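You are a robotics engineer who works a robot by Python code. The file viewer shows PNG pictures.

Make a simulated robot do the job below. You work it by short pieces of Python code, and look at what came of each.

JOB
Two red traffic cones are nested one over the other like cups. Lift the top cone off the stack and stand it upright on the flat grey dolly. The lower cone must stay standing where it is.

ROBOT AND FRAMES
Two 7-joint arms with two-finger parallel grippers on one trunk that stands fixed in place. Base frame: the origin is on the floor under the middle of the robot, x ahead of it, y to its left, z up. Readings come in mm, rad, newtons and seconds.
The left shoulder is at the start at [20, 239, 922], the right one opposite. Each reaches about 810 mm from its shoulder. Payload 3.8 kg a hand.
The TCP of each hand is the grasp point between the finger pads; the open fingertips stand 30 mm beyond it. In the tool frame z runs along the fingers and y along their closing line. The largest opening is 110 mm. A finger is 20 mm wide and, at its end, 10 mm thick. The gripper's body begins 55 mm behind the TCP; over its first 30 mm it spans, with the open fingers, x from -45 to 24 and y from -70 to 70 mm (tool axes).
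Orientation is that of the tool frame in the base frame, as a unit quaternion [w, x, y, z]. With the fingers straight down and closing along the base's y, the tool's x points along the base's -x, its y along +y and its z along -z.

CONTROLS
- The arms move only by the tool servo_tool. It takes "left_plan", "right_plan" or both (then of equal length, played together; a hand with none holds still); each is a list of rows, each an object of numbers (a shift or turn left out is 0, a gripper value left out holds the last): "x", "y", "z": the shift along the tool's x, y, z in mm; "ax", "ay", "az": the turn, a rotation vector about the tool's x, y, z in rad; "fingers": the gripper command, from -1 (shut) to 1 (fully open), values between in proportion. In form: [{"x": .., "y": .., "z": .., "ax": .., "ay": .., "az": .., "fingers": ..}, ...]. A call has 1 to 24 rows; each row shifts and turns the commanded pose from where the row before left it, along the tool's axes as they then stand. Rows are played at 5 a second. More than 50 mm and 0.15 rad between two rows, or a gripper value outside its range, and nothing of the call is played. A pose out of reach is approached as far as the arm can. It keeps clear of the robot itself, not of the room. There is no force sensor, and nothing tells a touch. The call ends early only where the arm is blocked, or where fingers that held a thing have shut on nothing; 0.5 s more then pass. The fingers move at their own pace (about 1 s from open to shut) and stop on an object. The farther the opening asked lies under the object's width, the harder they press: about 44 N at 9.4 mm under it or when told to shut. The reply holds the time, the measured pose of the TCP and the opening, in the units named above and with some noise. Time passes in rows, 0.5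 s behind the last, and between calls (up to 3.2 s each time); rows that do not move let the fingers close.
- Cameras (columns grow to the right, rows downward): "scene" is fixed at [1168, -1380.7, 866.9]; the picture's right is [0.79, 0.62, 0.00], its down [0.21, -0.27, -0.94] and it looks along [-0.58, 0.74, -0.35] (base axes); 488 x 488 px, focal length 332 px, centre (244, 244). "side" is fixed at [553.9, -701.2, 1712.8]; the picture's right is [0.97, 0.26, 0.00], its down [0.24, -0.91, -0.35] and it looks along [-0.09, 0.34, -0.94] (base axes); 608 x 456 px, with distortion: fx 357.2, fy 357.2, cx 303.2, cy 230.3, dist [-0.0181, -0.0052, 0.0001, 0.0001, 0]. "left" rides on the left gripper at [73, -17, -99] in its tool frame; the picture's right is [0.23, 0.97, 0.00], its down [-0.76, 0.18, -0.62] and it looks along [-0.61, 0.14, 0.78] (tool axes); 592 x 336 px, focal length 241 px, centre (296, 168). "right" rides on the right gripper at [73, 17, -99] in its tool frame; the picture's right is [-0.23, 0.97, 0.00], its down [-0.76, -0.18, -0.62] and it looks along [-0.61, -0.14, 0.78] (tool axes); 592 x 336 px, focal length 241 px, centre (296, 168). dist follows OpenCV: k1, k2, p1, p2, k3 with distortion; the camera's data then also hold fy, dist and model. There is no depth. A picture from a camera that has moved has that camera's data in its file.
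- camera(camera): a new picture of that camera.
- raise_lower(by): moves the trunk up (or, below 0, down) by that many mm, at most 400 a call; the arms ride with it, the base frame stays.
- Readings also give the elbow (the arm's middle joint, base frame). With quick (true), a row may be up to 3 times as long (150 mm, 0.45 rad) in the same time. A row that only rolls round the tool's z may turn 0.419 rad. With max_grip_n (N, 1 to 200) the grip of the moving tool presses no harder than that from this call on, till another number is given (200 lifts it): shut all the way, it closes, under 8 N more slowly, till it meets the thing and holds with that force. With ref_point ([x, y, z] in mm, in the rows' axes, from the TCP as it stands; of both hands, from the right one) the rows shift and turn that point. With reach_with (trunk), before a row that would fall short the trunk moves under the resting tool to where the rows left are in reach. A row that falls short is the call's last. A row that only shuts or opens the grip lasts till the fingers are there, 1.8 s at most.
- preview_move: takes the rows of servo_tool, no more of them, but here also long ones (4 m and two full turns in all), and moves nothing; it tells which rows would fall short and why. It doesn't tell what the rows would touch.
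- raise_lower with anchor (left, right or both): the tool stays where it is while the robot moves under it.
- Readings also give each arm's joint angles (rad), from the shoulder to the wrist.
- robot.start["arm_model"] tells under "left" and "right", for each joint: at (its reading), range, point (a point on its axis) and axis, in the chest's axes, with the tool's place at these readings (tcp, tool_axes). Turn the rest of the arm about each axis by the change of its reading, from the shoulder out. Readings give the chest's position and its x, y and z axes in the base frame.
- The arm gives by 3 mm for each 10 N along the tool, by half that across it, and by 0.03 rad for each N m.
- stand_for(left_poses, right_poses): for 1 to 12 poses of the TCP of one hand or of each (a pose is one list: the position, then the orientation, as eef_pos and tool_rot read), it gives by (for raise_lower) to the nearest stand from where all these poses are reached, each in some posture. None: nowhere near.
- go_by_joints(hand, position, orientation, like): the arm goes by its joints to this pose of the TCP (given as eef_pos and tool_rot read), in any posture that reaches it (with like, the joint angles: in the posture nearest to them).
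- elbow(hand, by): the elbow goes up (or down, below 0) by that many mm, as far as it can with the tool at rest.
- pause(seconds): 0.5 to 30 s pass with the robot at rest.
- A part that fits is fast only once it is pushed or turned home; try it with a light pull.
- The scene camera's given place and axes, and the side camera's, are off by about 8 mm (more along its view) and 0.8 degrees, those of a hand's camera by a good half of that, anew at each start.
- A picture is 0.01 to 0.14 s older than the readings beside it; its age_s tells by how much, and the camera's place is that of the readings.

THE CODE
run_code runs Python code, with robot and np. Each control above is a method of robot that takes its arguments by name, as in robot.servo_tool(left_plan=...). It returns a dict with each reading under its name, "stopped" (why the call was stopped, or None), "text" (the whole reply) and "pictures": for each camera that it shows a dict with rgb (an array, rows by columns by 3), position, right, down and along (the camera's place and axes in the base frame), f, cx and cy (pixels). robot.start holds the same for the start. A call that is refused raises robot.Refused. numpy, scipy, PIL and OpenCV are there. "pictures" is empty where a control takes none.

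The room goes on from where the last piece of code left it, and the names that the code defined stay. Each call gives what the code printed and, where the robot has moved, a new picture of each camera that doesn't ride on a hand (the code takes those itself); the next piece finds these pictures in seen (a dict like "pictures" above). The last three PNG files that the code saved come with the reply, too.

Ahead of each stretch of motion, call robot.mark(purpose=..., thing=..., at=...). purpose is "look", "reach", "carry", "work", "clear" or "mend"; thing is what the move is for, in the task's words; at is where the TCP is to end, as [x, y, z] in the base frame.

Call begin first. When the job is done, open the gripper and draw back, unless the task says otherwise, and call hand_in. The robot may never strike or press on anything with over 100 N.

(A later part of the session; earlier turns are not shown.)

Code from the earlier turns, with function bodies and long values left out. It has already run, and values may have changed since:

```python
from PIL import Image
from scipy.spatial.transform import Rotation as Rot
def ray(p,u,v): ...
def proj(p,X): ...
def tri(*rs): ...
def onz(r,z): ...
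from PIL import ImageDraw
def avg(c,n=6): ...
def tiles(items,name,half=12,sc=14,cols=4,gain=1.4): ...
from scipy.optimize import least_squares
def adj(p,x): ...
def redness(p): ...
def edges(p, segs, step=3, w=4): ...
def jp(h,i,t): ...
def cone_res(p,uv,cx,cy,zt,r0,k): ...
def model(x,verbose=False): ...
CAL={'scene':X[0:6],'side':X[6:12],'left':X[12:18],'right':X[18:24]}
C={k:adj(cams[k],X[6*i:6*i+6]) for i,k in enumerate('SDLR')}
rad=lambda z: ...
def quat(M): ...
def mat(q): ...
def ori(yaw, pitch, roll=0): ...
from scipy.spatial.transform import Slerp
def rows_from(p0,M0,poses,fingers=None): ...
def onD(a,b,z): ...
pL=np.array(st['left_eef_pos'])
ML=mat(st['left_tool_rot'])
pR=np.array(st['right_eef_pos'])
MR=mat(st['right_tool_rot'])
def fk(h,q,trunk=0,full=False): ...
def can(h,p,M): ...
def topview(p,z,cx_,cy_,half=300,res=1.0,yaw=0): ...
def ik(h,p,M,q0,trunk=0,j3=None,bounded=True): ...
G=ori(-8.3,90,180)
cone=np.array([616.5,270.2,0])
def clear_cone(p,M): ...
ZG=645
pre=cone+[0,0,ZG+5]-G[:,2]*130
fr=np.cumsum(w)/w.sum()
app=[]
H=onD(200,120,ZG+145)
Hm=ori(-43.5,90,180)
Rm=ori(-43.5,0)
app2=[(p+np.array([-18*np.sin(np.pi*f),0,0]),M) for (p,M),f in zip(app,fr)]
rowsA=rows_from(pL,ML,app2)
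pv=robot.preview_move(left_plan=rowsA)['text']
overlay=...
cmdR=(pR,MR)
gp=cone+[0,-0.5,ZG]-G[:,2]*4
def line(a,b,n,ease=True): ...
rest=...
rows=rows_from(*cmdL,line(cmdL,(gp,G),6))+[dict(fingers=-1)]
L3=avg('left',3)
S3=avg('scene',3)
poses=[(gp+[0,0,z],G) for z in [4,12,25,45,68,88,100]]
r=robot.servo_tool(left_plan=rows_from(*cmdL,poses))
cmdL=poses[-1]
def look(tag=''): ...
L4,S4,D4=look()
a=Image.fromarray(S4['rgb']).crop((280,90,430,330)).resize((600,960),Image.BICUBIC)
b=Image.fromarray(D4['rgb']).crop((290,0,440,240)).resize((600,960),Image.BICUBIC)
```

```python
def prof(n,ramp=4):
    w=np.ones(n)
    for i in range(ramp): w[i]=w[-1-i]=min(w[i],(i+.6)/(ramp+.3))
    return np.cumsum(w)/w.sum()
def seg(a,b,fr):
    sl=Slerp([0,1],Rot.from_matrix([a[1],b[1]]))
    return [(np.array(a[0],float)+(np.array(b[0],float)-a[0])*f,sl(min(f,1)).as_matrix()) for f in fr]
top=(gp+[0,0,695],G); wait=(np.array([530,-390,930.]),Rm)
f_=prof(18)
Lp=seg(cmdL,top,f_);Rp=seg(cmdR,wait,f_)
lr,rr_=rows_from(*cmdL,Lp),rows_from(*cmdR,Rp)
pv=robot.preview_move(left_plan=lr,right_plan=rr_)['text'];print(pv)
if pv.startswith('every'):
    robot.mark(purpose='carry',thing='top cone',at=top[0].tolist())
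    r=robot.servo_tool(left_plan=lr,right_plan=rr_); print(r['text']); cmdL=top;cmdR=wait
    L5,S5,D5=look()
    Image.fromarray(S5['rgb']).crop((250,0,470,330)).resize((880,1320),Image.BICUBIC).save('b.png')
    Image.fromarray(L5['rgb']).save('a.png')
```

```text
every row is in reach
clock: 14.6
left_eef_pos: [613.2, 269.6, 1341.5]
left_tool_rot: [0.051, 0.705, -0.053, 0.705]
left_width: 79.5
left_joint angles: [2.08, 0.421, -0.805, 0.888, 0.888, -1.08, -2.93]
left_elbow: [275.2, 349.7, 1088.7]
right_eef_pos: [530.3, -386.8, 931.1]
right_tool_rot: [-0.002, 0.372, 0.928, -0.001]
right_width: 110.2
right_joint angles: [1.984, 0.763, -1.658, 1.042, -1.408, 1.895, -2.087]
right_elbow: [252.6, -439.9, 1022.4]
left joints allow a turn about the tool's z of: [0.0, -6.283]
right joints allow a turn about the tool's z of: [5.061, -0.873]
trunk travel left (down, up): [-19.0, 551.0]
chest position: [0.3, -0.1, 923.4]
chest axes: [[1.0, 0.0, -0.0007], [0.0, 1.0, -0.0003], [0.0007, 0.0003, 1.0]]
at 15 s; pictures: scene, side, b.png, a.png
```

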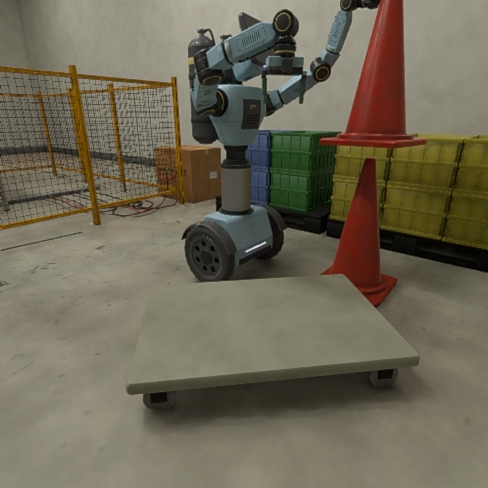

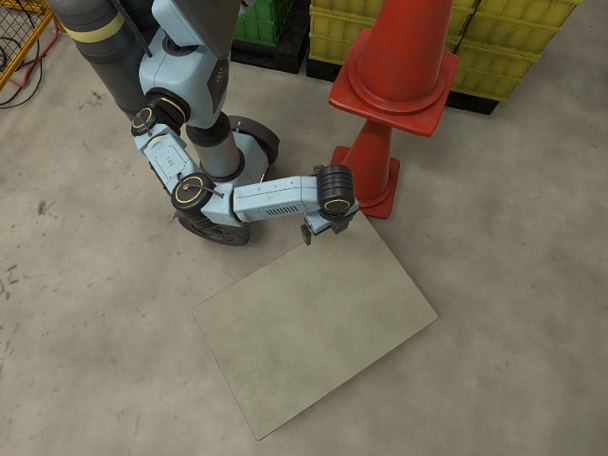

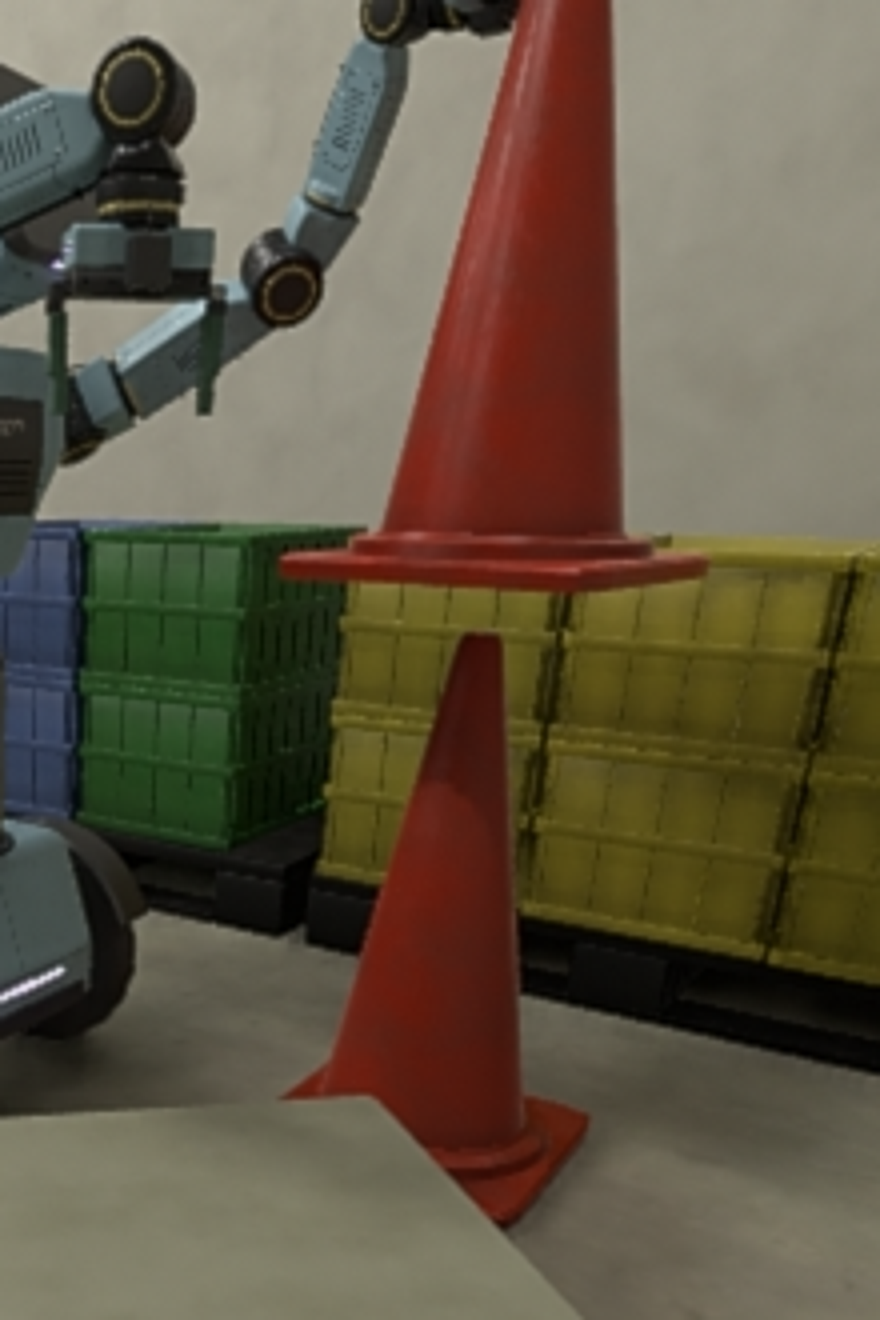

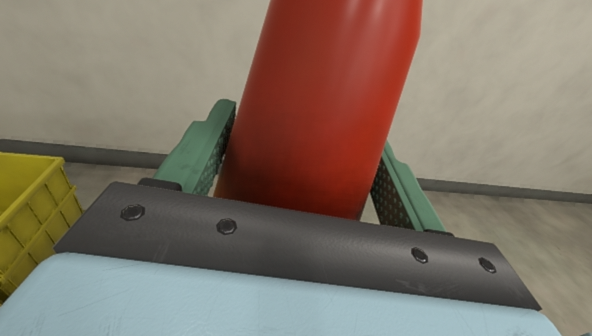

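```python
o,d=ray(C['S'],371,158.4); t=((cone[:2]-o[:2])@d[:2])/(d[:2]@d[:2]); lowtip=o+t*d; print(lowtip)
HC=lowtip[2]; below=ZG-(720.4-HC); print('tcp above base bottom',below)
from scipy.interpolate import CubicSpline
def spline(ws,fr):
    ws=np.array(ws,float); s=np.r_[0,np.cumsum(np.linalg.norm(np.diff(ws[:,:3],axis=0),axis=1))]
    from scipy.interpolate import PchipInterpolator
    cs=PchipInterpolator(s,ws); tt=np.linspace(0,s[-1],1000); Q=cs(tt)
    l=np.r_[0,np.cumsum(np.linalg.norm(np.diff(Q[:,:3],axis=0),axis=1))]
    return cs(np.interp(np.array(fr)*l[-1],l,tt)),l[-1]
Hc=onD(205,120,160+25+below); Hp=Hc-Hm[:,2]*4; print(Hc)
ws=[[*top[0],-8.3],[602,110,1340,-19],[592,-40,1325,-30],[584,-140,1230,-38],[*Hp[:2]+[0,8],1020,-43],[*Hp,-43.5]]
Q,ln=spline(ws,prof(24,5));print(ln)
Lp=[(q[:3],ori(q[3],90,180)) for q in Q]
lr=rows_from(*cmdL,Lp)
for q,rw in zip(Q,lr):
    zb=q[2]-below; a=np.radians(q[3]); dd=cone[:2]-q[:2]; loc=np.abs([dd@[np.cos(a),np.sin(a)],dd@[-np.sin(a),np.cos(a)]])
    hd=np.linalg.norm(np.maximum(loc-186,0))-rad(min(zb,HC)+720.4-HC)
    print(q.round(),round(np.linalg.norm([rw['x'],rw['y'],rw['z']])),'gap',round(np.hypot(max(hd,0),max(zb-HC,0))))
print(robot.preview_move(left_plan=lr)['text'])
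```

```text
[619.42955858 271.16785833 675.48033545]
tcp above base bottom 600.0803354486687
[ 581.34777406 -198.33767171  785.08033545]
905.48022001054
[ 612.  265. 1340.   -9.] 5 gap 64
[ 611.  250. 1340.  -10.] 14 gap 64
[ 610.  227. 1340.  -11.] 23 gap 64
[ 608.  195. 1340.  -13.] 33 gap 64
[ 605.  153. 1340.  -16.] 42 gap 64
[ 602.  105. 1340.  -19.] 48 gap 64
[ 599.   58. 1338.  -23.] 48 gap 62
[ 595.   10. 1333.  -26.] 48 gap 67
[ 592.  -37. 1326.  -30.] 48 gap 85
[ 589.  -80. 1305.  -33.] 47 gap 103
[ 586. -114. 1271.  -36.] 48 gap 119
[ 584. -139. 1231.  -38.] 48 gap 131
[ 582. -156. 1186.  -40.] 48 gap 136
[ 581. -169. 1140.  -41.] 48 gap 138
[ 579. -179. 1093.  -42.] 48 gap 138
[ 579. -185. 1046.  -43.] 48 gap 135
[ 578. -189.  998.  -43.] 48 gap 130
[ 578. -191.  950.  -43.] 48 gap 124
[ 578. -193.  903.  -43.] 48 gap 118
[ 578. -195.  861.  -43.] 42 gap 112
[ 578. -195.  828.  -43.] 33 gap 107
[ 578. -196.  805.  -43.] 23 gap 103
[ 578. -196.  791.  -43.] 14 gap 100
[ 578. -196.  785.  -44.] 5 gap 100
every row is in reach
at 15 s; pictures: scene, side
```

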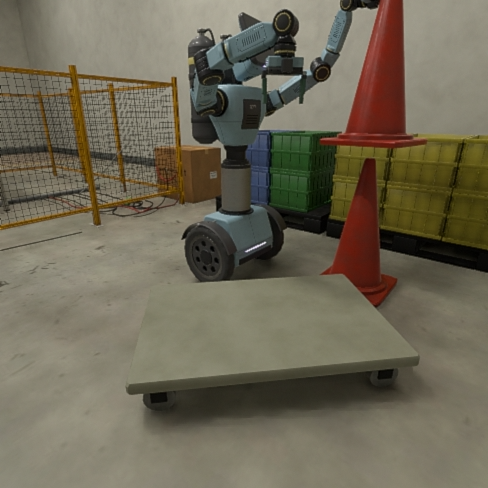

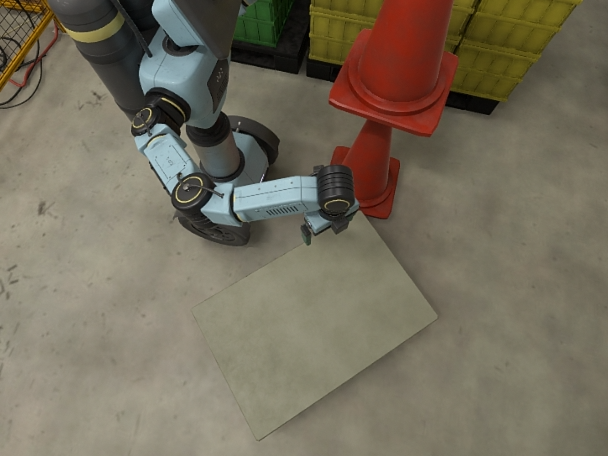

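```python
robot.mark(purpose='carry',thing='top cone',at=Hp.tolist())
r=robot.servo_tool(left_plan=lr); print(r['text']); cmdL=Lp[-1]
L6,S6,D6=look(); R6=avg('right',3)
overlay(adj(R6,CAL['right']),'a.png',c=Hc,zt_=Hc[2]+75.4)
overlay(adj(S6,CAL['scene']),'b.png',c=Hc,zt_=Hc[2]+75.4,sc=3,zs=(0,620))
overlay(adj(D6,CAL['side']),'c.png',c=Hc,zt_=Hc[2]+75.4,sc=2,zs=(0,620))
```

```text
clock: 19.6
left_eef_pos: [576.8, -195.5, 784.6]
left_tool_rot: [0.262, 0.658, -0.262, 0.656]
left_width: 79.4
left_joint angles: [0.916, -0.086, -1.068, 1.269, -0.202, -0.393, -2.217]
left_elbow: [282.3, 188.9, 738.4]
right_eef_pos: [530.4, -387.3, 930.8]
right_tool_rot: [-0.002, 0.372, 0.928, -0.001]
right_width: 110.2
right_joint angles: [1.986, 0.761, -1.658, 1.038, -1.408, 1.897, -2.089]
right_elbow: [252.6, -439.9, 1022.4]
left joints allow a turn about the tool's z of: [2.618, -1.222]
trunk travel left (down, up): [-19.0, 551.0]
chest position: [1.2, -1.9, 921.5]
chest axes: [[1.0, 0.0, -0.0007], [0.0, 1.0, 0.0002], [0.0007, -0.0002, 1.0]]
at 20 s; pictures: scene, side, a.png, b.png, c.png
```

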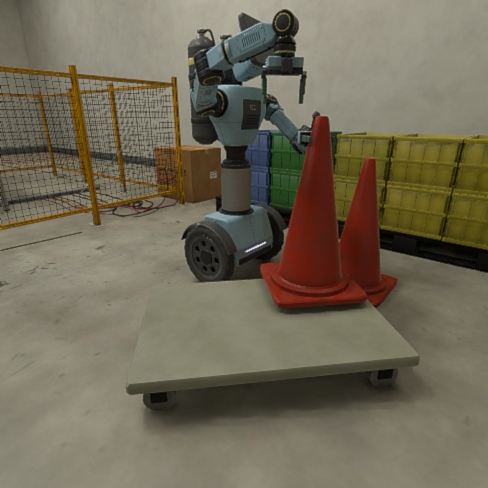

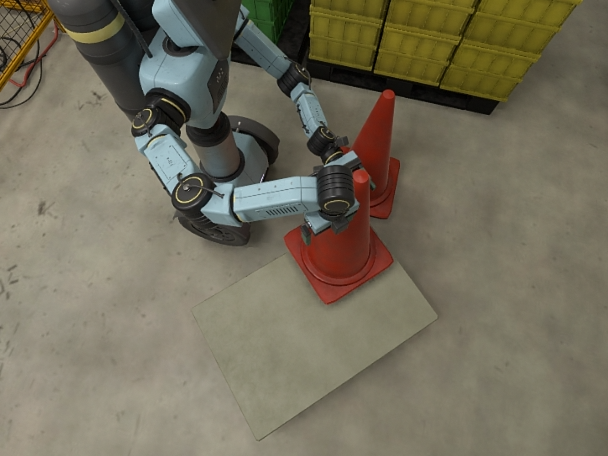

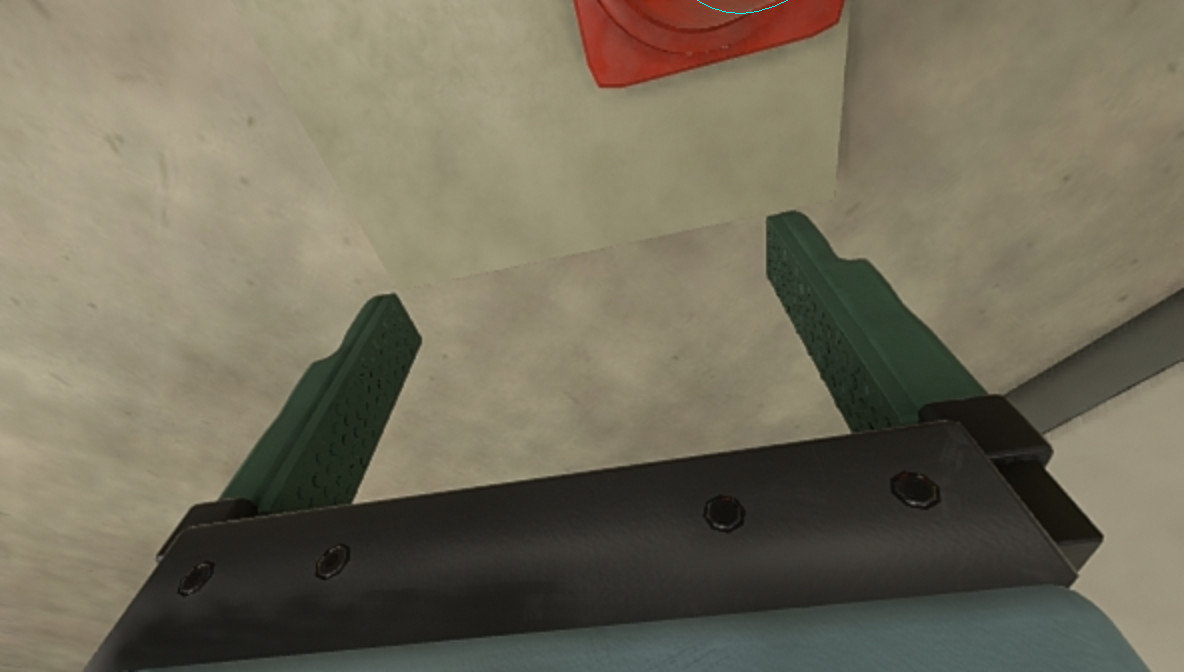

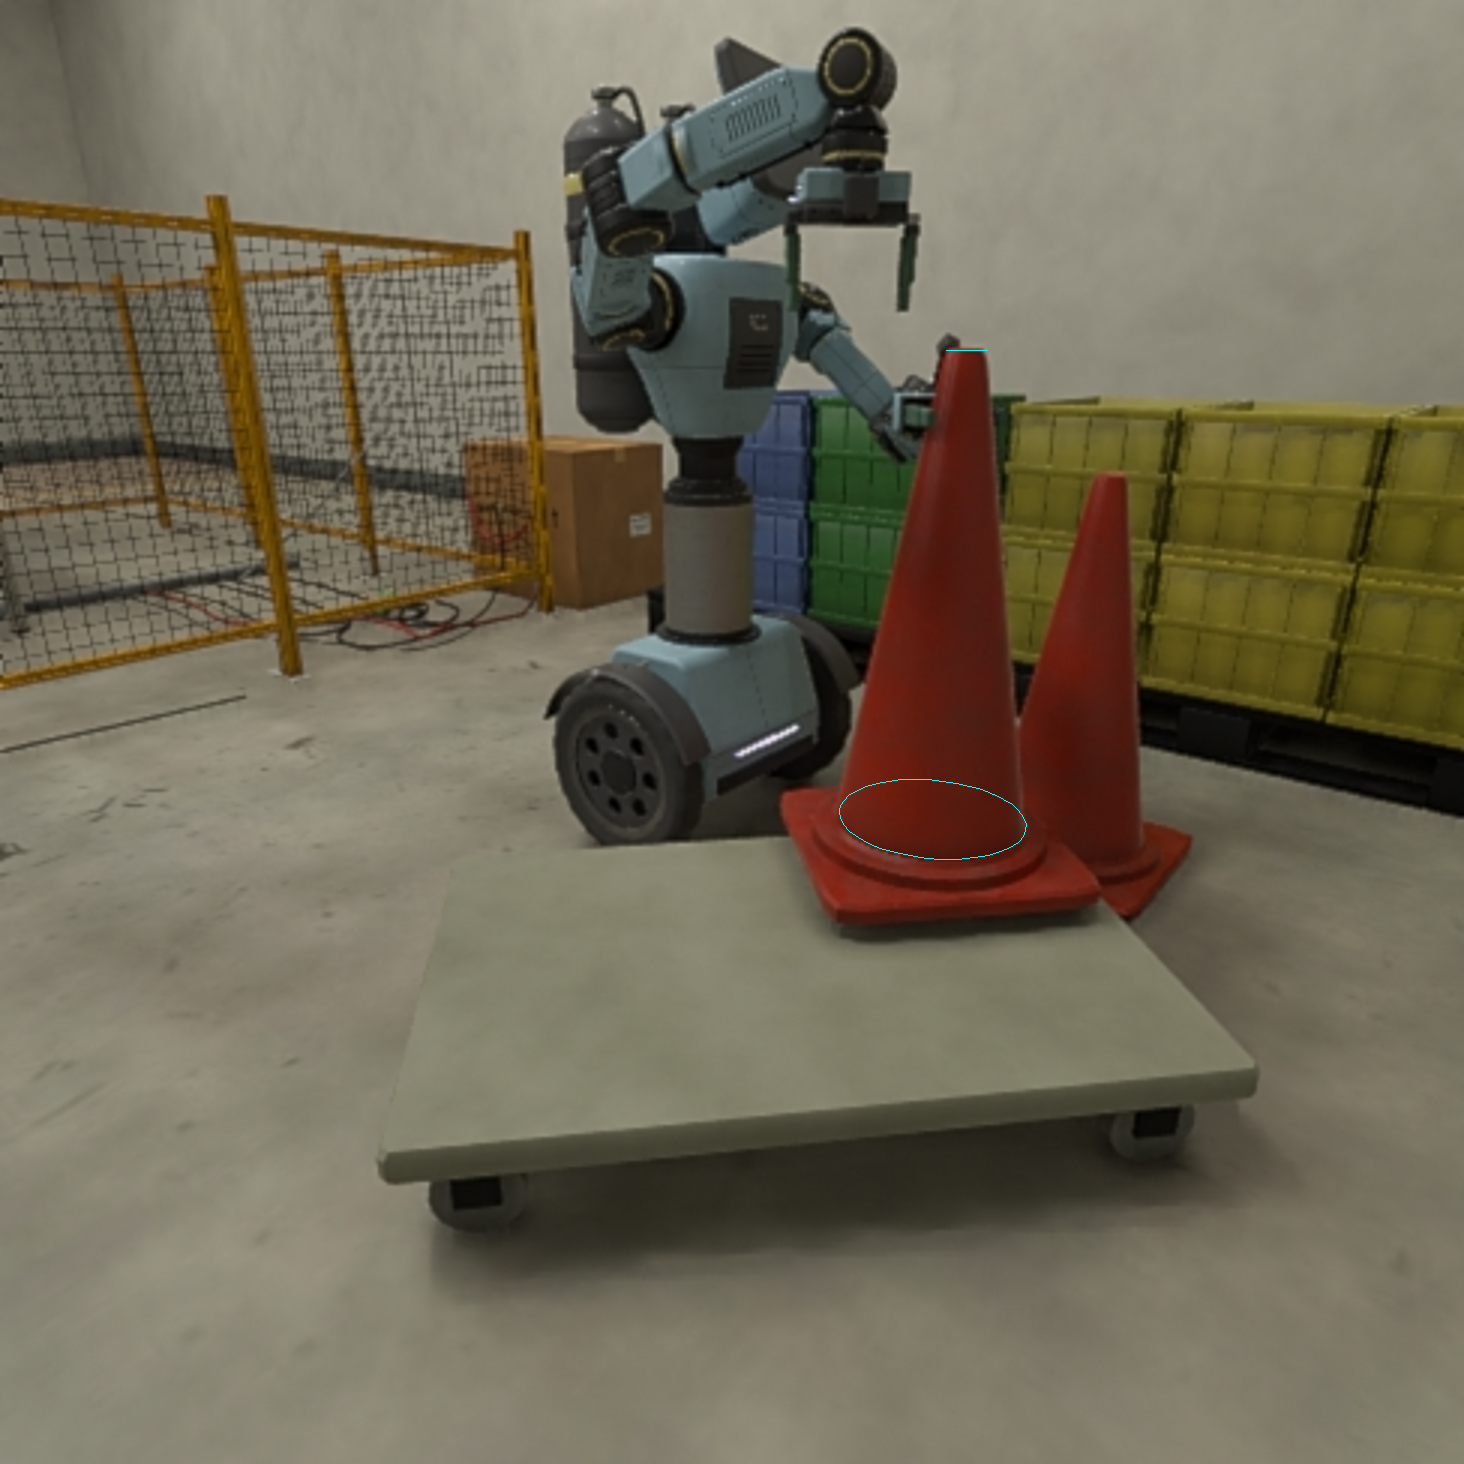

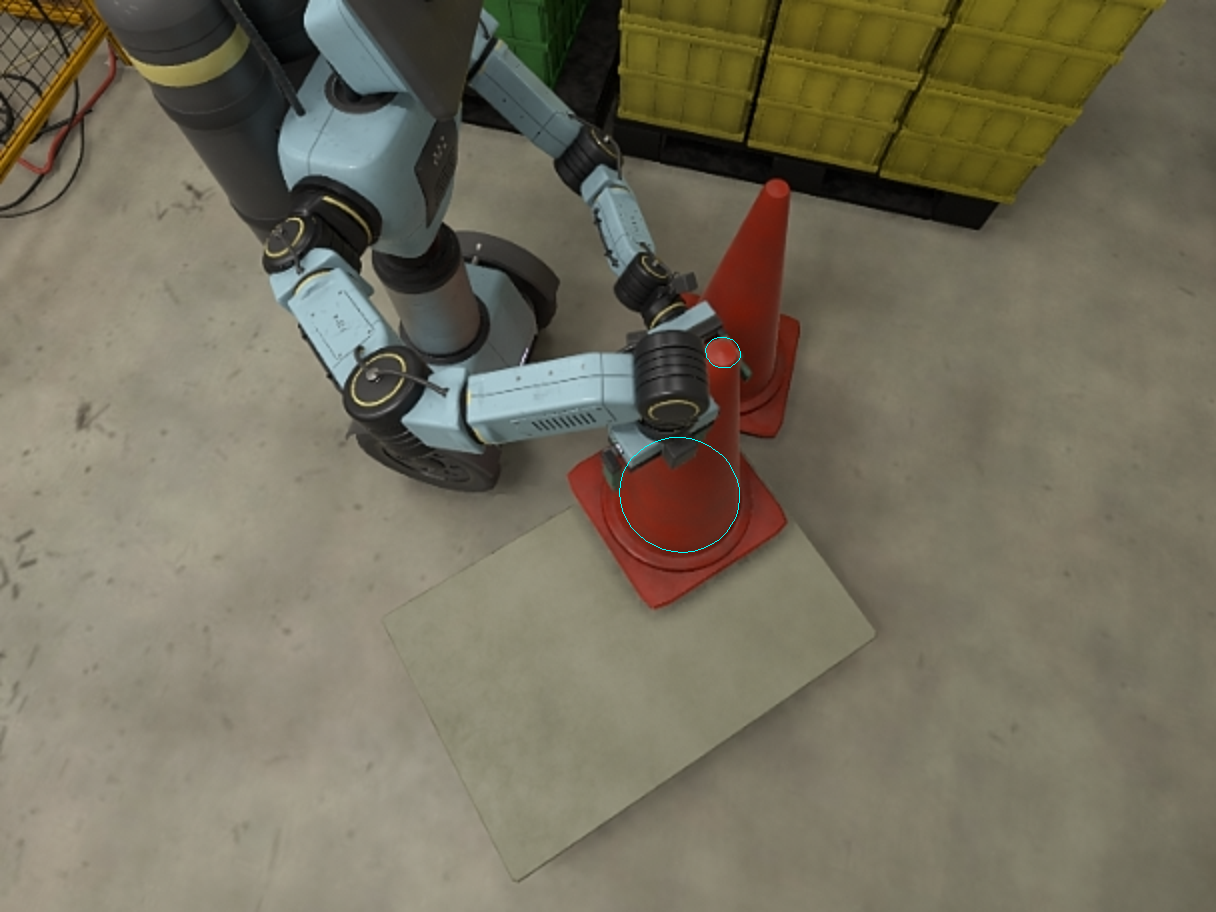

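```python
tipH=np.array([580.6,-199.1,860.])
offR=np.array(r['right_eef_pos'])-cmdR[0]; print(offR)
tg=tipH-offR
ws=[[*cmdR[0],0],[*(cmdR[0][:2]*.3+tg[:2]*.7),925,0],[*(cmdR[0][:2]*.04+tg[:2]*.96),907,0],[*tg[:2],880,0]]
Q,ln=spline(ws,prof(9,2))
Rp=[(q[:3],Rm) for q in Q]; print(Q.round())
rr_=rows_from(*cmdR,Rp)
pv=robot.preview_move(right_plan=rr_+[dict(z=35)])['text'];print(pv)
if pv.startswith('every'):
    robot.mark(purpose='reach',thing='top cone',at=(tipH-[0,0,15]).tolist())
    r=robot.servo_tool(right_plan=rr_); print(r['text']); cmdR=Rp[-1]
    R7=avg('right',3);S7=avg('scene',3)
    overlay(adj(R7,CAL['right']),'a.png',c=tipH,zt_=tipH[2],zs=(0,45))
    Image.fromarray(S7['rgb']).crop((270,30,390,180)).resize((840,1050),Image.BICUBIC).save('b.png')
```

```text
[0.4 2.7 0.8]
[[ 532. -382.  930.    0.]
 [ 538. -361.  930.    0.]
 [ 546. -330.  929.    0.]
 [ 554. -299.  928.    0.]
 [ 562. -269.  926.    0.]
 [ 570. -238.  921.    0.]
 [ 578. -211.  908.    0.]
 [ 580. -203.  888.    0.]
 [ 580. -202.  880.    0.]]
every row is in reach
clock: 21.8
left_eef_pos: [576.1, -195.7, 784.8]
left_tool_rot: [0.263, 0.658, -0.263, 0.655]
left_width: 79.4
left_joint angles: [0.918, -0.084, -1.072, 1.271, -0.197, -0.396, -2.215]
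left_elbow: [281.1, 187.8, 739.5]
right_eef_pos: [580.2, -198.8, 880.7]
right_tool_rot: [-0.002, 0.373, 0.928, 0.0]
right_width: 110.2
right_joint angles: [1.852, 0.374, -1.62, 0.923, -1.391, 1.773, -1.817]
right_elbow: [317.5, -330.0, 1004.7]
right joints allow a turn about the tool's z of: [4.887, -1.047]
trunk travel left (down, up): [-19.0, 551.0]
chest position: [1.2, -1.9, 921.5]
chest axes: [[1.0, 0.0, -0.0007], [0.0, 1.0, 0.0002], [0.0007, -0.0002, 1.0]]
at 22 s; pictures: scene, side, a.png, b.png
```

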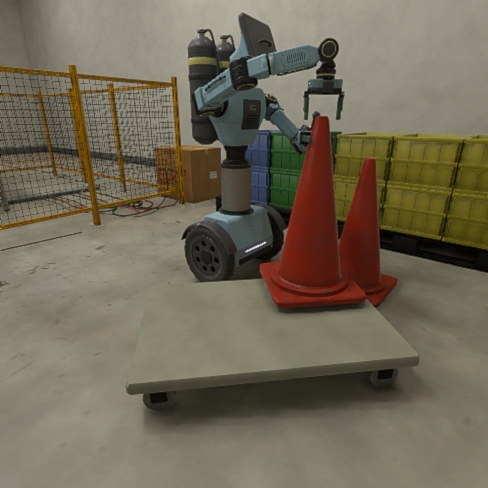

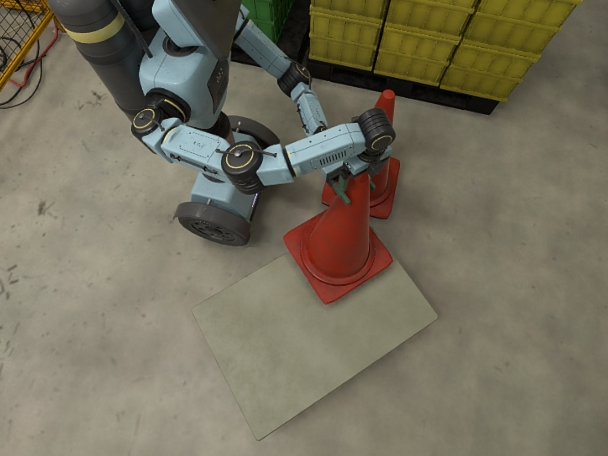

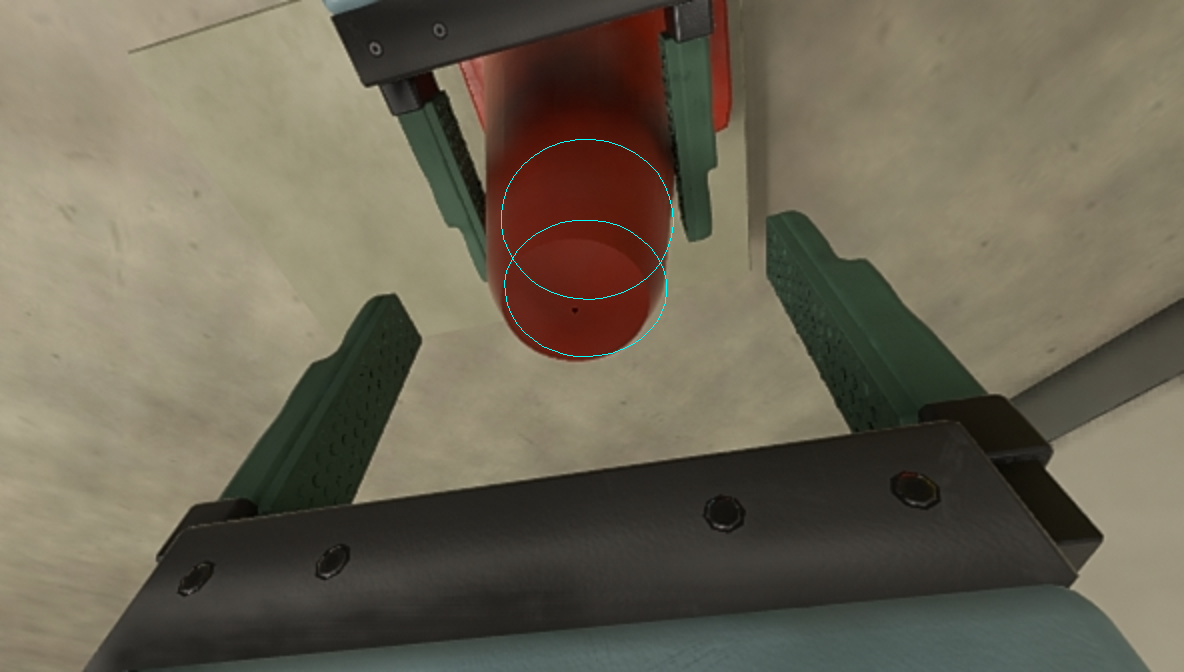

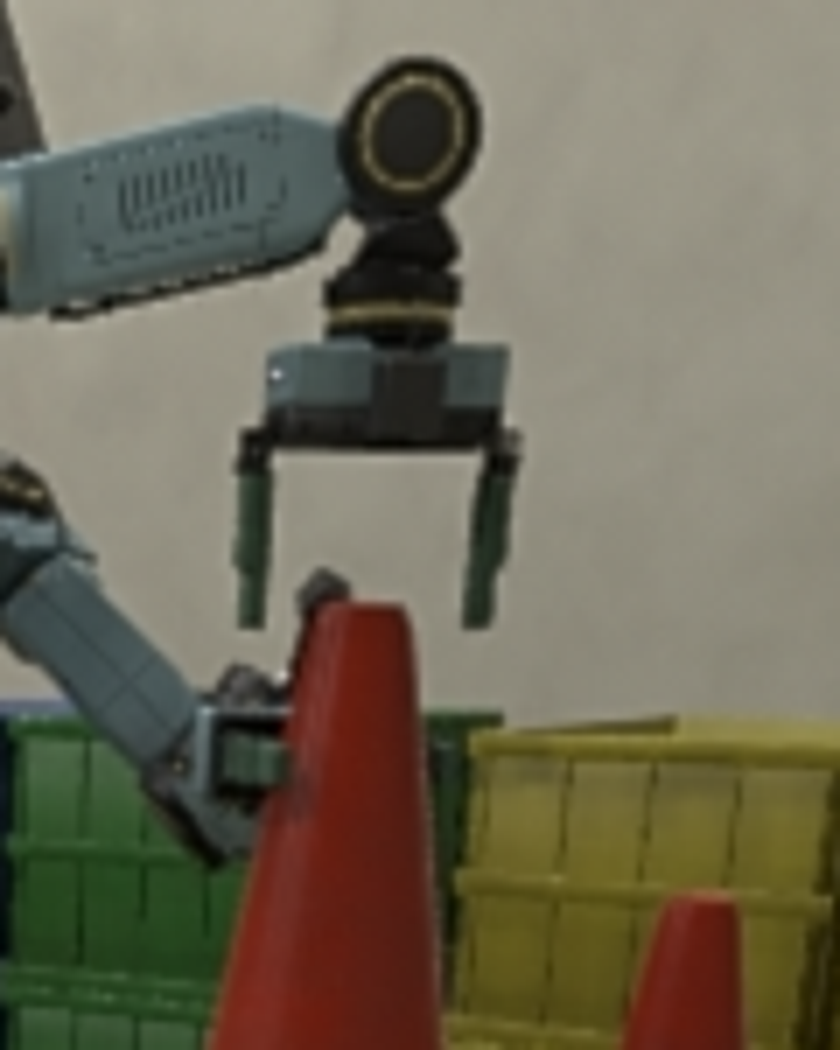

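```python
Mr=mat(r['right_tool_rot']);pr=np.array(r['right_eef_pos'])
corn=np.array([[10,-55,30],[-10,-55,30],[10,55,30],[-10,55,30]],float);uvs=np.array([(395,294),(421,341),(767,217),(767,275)])/2
W=pr+corn@Mr.T
print(proj(adj(R7,CAL['right']),W)-uvs)
f=lambda x:np.r_[(proj(adj(R7,x),W)-uvs).ravel()/.7,(x-CAL['right'])/[3,3,4,.003,.003,.003]]
s=least_squares(f,CAL['right'],x_scale=[1,1,1,.003,.003,.003]);print(s.x,s.fun.round(1))
for cal in [CAL['right'],s.x]:
    T=onz(ray(adj(R7,cal),287.5,155.2),861.5); print(T,(Mr.T@(T-pr)).round(1))
dT=Mr.T@(T-pr)
```

```text
[[ 5.33255973 -5.07048617]
 [ 5.84348024 -3.76942224]
 [ 0.83514822 -3.66521912]
 [ 0.86875506 -2.28394074]]
[ 2.54755143 -4.34096469  3.07174982  0.00959274  0.00326316  0.00006767] [-0.6 -1.6  1.2  0.7 -0.3 -1.  -0.1  1.8  0.6 -0.9  1.   0.   0.2  0.6]
[ 580.3 -204.5  861.5] [-4.1 -4.  19.2]
[ 580.4 -200.7  861.5] [-1.5 -1.2 19.2]
at 22 s; pictures: none, as the robot has not moved
```

```python
tgt=(cmdR[0]+Rm@np.array([-1.5,-1.2,35]),Rm)
Rp=line(cmdR,tgt,3)
rr_=rows_from(*cmdR,Rp,[0.85,0.7,0.5])+[dict(fingers=-1)]
robot.mark(purpose='reach',thing='top cone',at=(tgt[0]+offR).tolist())
r=robot.servo_tool(right_plan=rr_); print(r['text']); cmdR=tgt
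R8=avg('right',2);L8=avg('left',2);S8=avg('scene',3)
Image.fromarray(np.vstack([L8['rgb'],R8['rgb']])).resize((1184,1344),Image.BICUBIC).save('a.png')
Image.fromarray(S8['rgb']).crop((270,30,390,180)).resize((840,1050),Image.BICUBIC).save('b.png')
```

```text
clock: 23.9
left_eef_pos: [575.0, -196.6, 783.7]
left_tool_rot: [0.263, 0.657, -0.266, 0.655]
left_width: 79.4
left_joint angles: [0.916, -0.086, -1.072, 1.271, -0.202, -0.393, -2.217]
left_elbow: [279.6, 185.4, 739.5]
right_eef_pos: [580.3, -202.5, 844.9]
right_tool_rot: [-0.002, 0.371, 0.929, 0.001]
right_width: 66.0
right_joint angles: [1.812, 0.414, -1.663, 1.004, -1.384, 1.693, -1.789]
right_elbow: [321.6, -340.7, 992.6]
right joints allow a turn about the tool's z of: [4.887, -1.222]
trunk travel left (down, up): [-19.0, 551.0]
chest position: [0.7, -0.2, 921.5]
chest axes: [[1.0, 0.0, -0.0007], [0.0, 1.0, 0.0003], [0.0007, -0.0003, 1.0]]
at 24 s; pictures: scene, side, a.png, b.png
```

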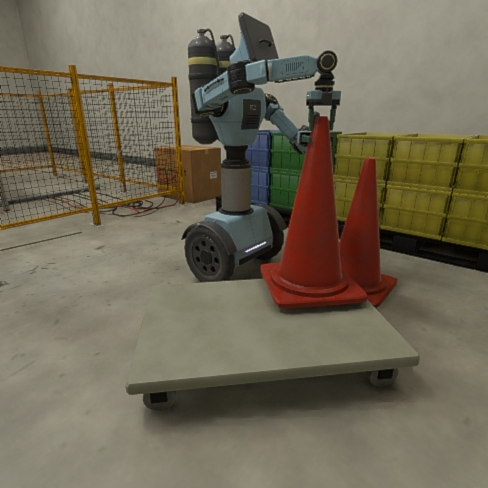

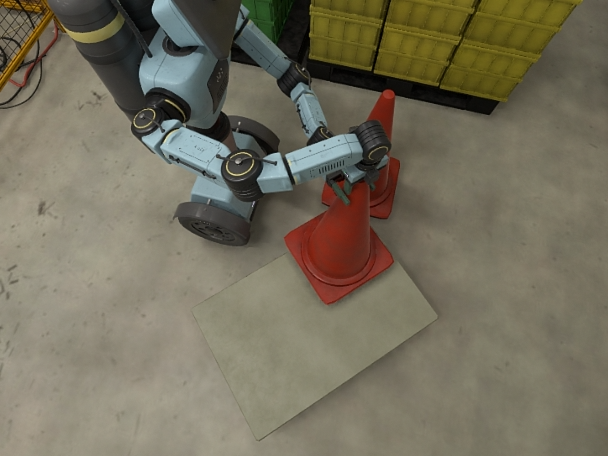

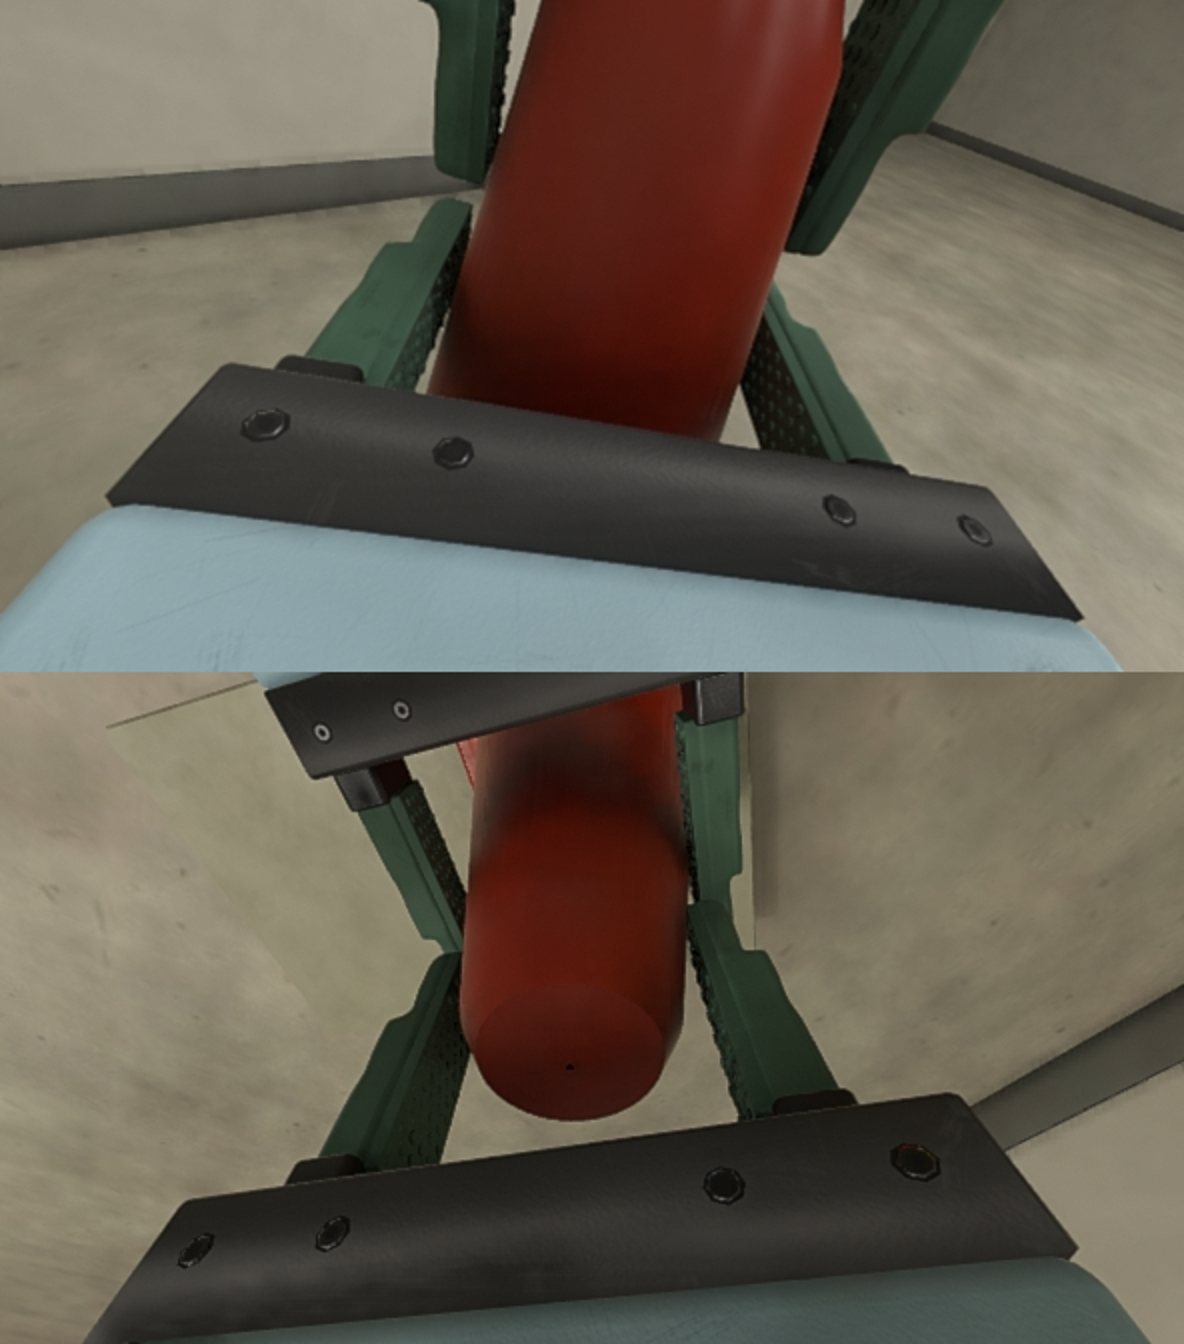

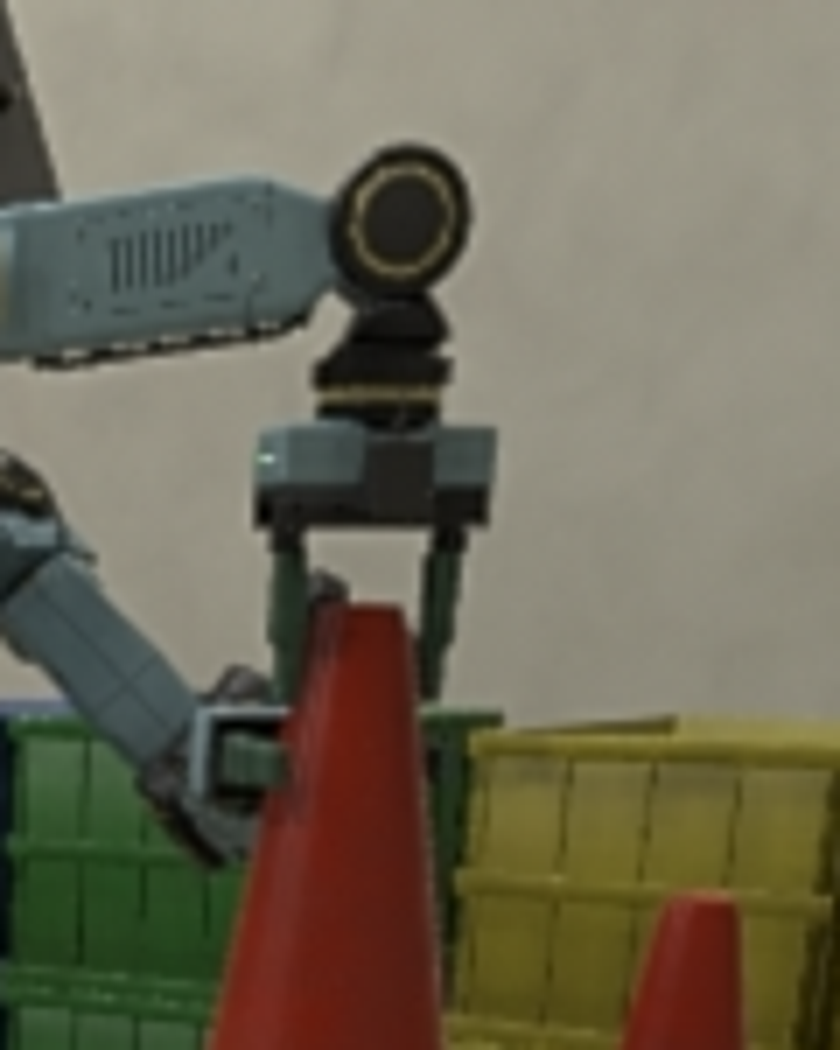

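```python
back=(cmdL[0]-cmdL[1][:,2]*120,cmdL[1])
lr=[dict(fingers=1)]+rows_from(*cmdL,line(cmdL,back,5))
pv=robot.preview_move(left_plan=lr)['text'];print(pv)
if pv.startswith('every'):
    robot.mark(purpose='clear',thing='top cone',at=back[0].tolist())
    r=robot.servo_tool(left_plan=lr); print(r['text']); cmdL=back
    R9=avg('right',2);L9,S9,D9=look()
    Image.fromarray(np.vstack([L9['rgb'],R9['rgb']])).resize((1184,1344),Image.BICUBIC).save('a.png')
    Image.fromarray(S9['rgb']).crop((240,230,400,330)).resize((1280,800),Image.BICUBIC).save('b.png')
```

```text
every row is in reach
clock: 26.7
left_eef_pos: [489.6, -112.7, 784.7]
left_tool_rot: [0.262, 0.658, -0.265, 0.655]
left_width: 109.9
left_joint angles: [0.74, 0.218, -1.079, 1.847, -0.171, -0.618, -2.265]
left_elbow: [245.5, 282.2, 693.4]
right_eef_pos: [580.1, -201.0, 841.8]
right_tool_rot: [-0.002, 0.371, 0.929, 0.001]
right_width: 66.0
right_joint angles: [1.808, 0.419, -1.665, 1.012, -1.386, 1.688, -1.784]
right_elbow: [318.3, -343.1, 992.1]
left joints allow a turn about the tool's z of: [2.618, -2.269]
trunk travel left (down, up): [-19.0, 551.0]
chest position: [0.7, -0.2, 921.8]
chest axes: [[1.0, 0.0, -0.0007], [0.0, 1.0, 0.0002], [0.0007, -0.0002, 1.0]]
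at 27 s; pictures: scene, side, a.png, b.png
```

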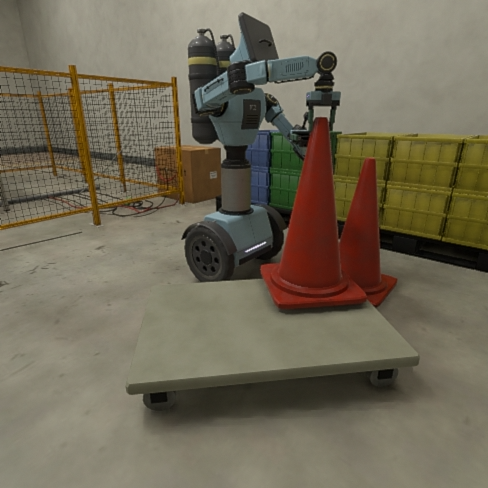

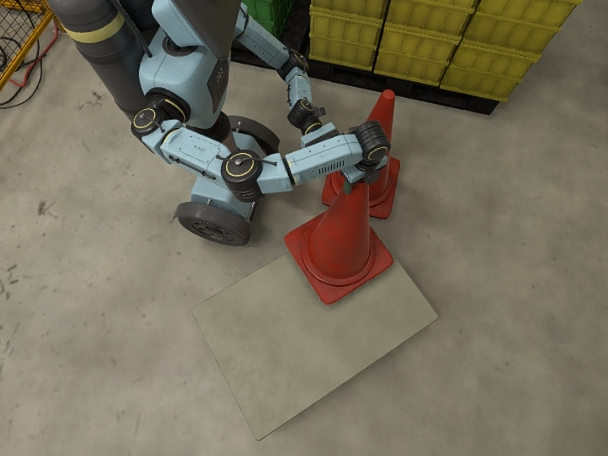

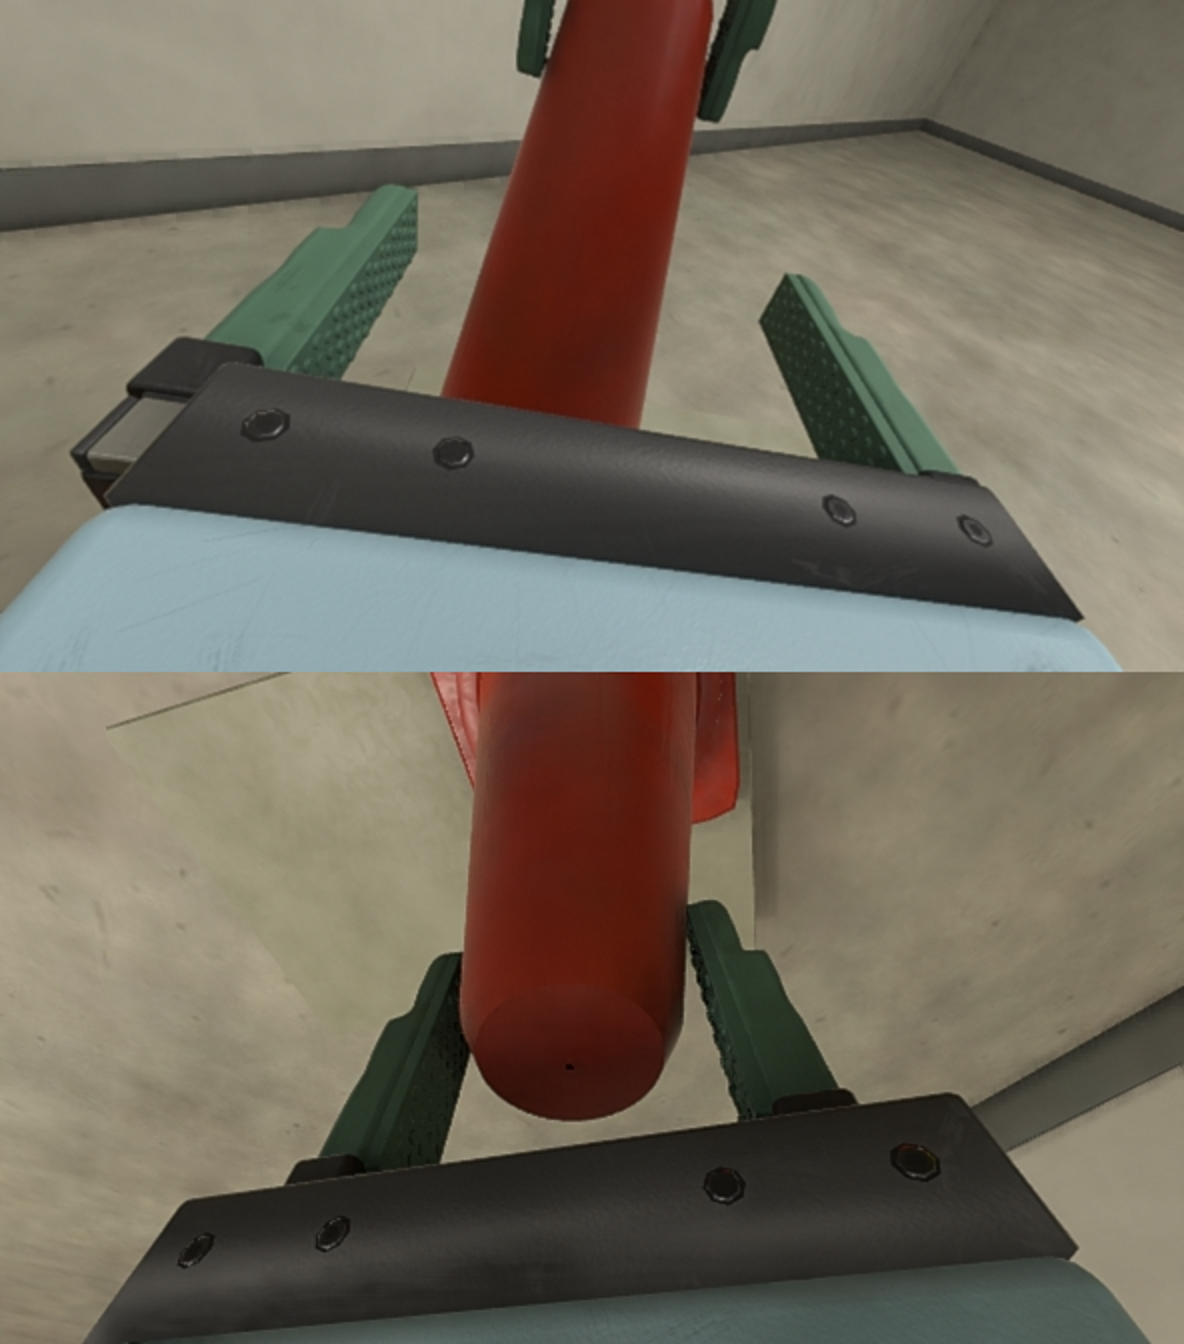

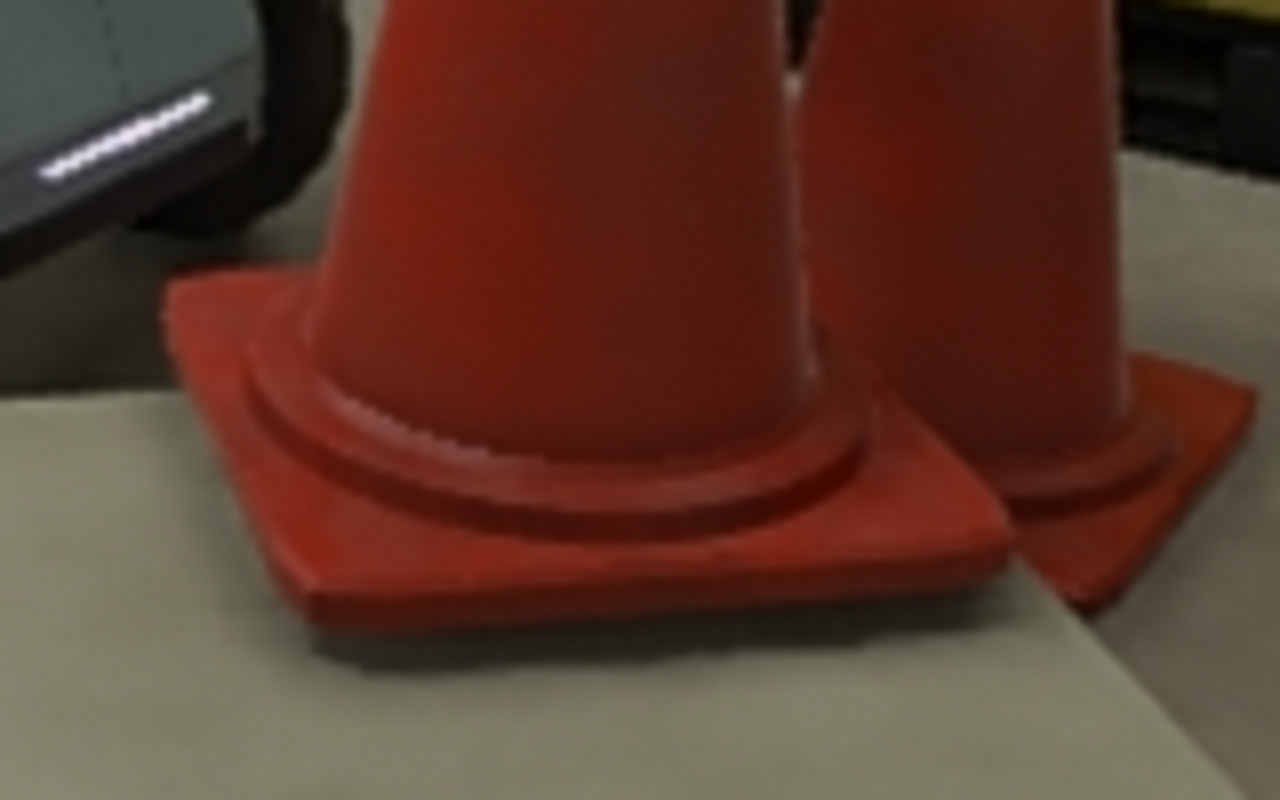

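```python
z0=cmdR[0][2]
PLc=onD(425,290,0)-offR
a2=cmdR[0][:2];b2=PLc[:2]
f_=prof(12,4)
Rp=[(np.r_[a2+(b2-a2)*f,z0+8*np.sin(np.pi*f)],Rm) for f in f_]
Rp[-2][0][2]=z0-1;Rp[-1][0][2]=z0-6
Rp+=[(np.r_[b2,z0-dz],Rm) for dz in [13,19,23,26,28]]
rr_=rows_from(*cmdR,Rp)
pv=robot.preview_move(right_plan=rr_+[dict(z=-40),dict(z=-40,x=30),dict(z=-15,x=50)])['text'];print(pv)
if pv.startswith('every'):
    robot.mark(purpose='carry',thing='top cone',at=(Rp[-1][0]+offR).tolist())
    r=robot.servo_tool(right_plan=rr_); print(r['text']); cmdR=Rp[-1]; print(cmdR[0],z0)
    R10=avg('right',2);L10,S10,D10=look()
    Image.fromarray(np.vstack([L10['rgb'],R10['rgb']])).resize((1184,1344),Image.BICUBIC).save('a.png')
    Image.fromarray(S10['rgb']).crop((185,260,345,360)).resize((1280,800),Image.BICUBIC).save('b.png')
```

```text
every row is in reach
clock: 30.4
left_eef_pos: [489.4, -112.7, 784.9]
left_tool_rot: [0.262, 0.657, -0.265, 0.655]
left_width: 109.9
left_joint angles: [0.74, 0.218, -1.079, 1.847, -0.171, -0.618, -2.265]
left_elbow: [245.5, 282.2, 693.4]
right_eef_pos: [553.4, -475.2, 818.4]
right_tool_rot: [-0.002, 0.371, 0.929, 0.001]
right_width: 65.6
right_joint angles: [1.775, 0.817, -1.672, 0.846, -1.496, 1.702, -2.353]
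right_elbow: [258.4, -455.8, 969.4]
right joints allow a turn about the tool's z of: [5.236, -0.524]
trunk travel left (down, up): [-19.0, 551.0]
chest position: [0.4, -0.3, 921.9]
chest axes: [[1.0, 0.0, -0.0003], [0.0, 1.0, 0.0004], [0.0003, -0.0004, 1.0]]
[ 552.78735105 -477.63664238  817.        ] 845.0
at 30 s; pictures: scene, side, a.png, b.png
```

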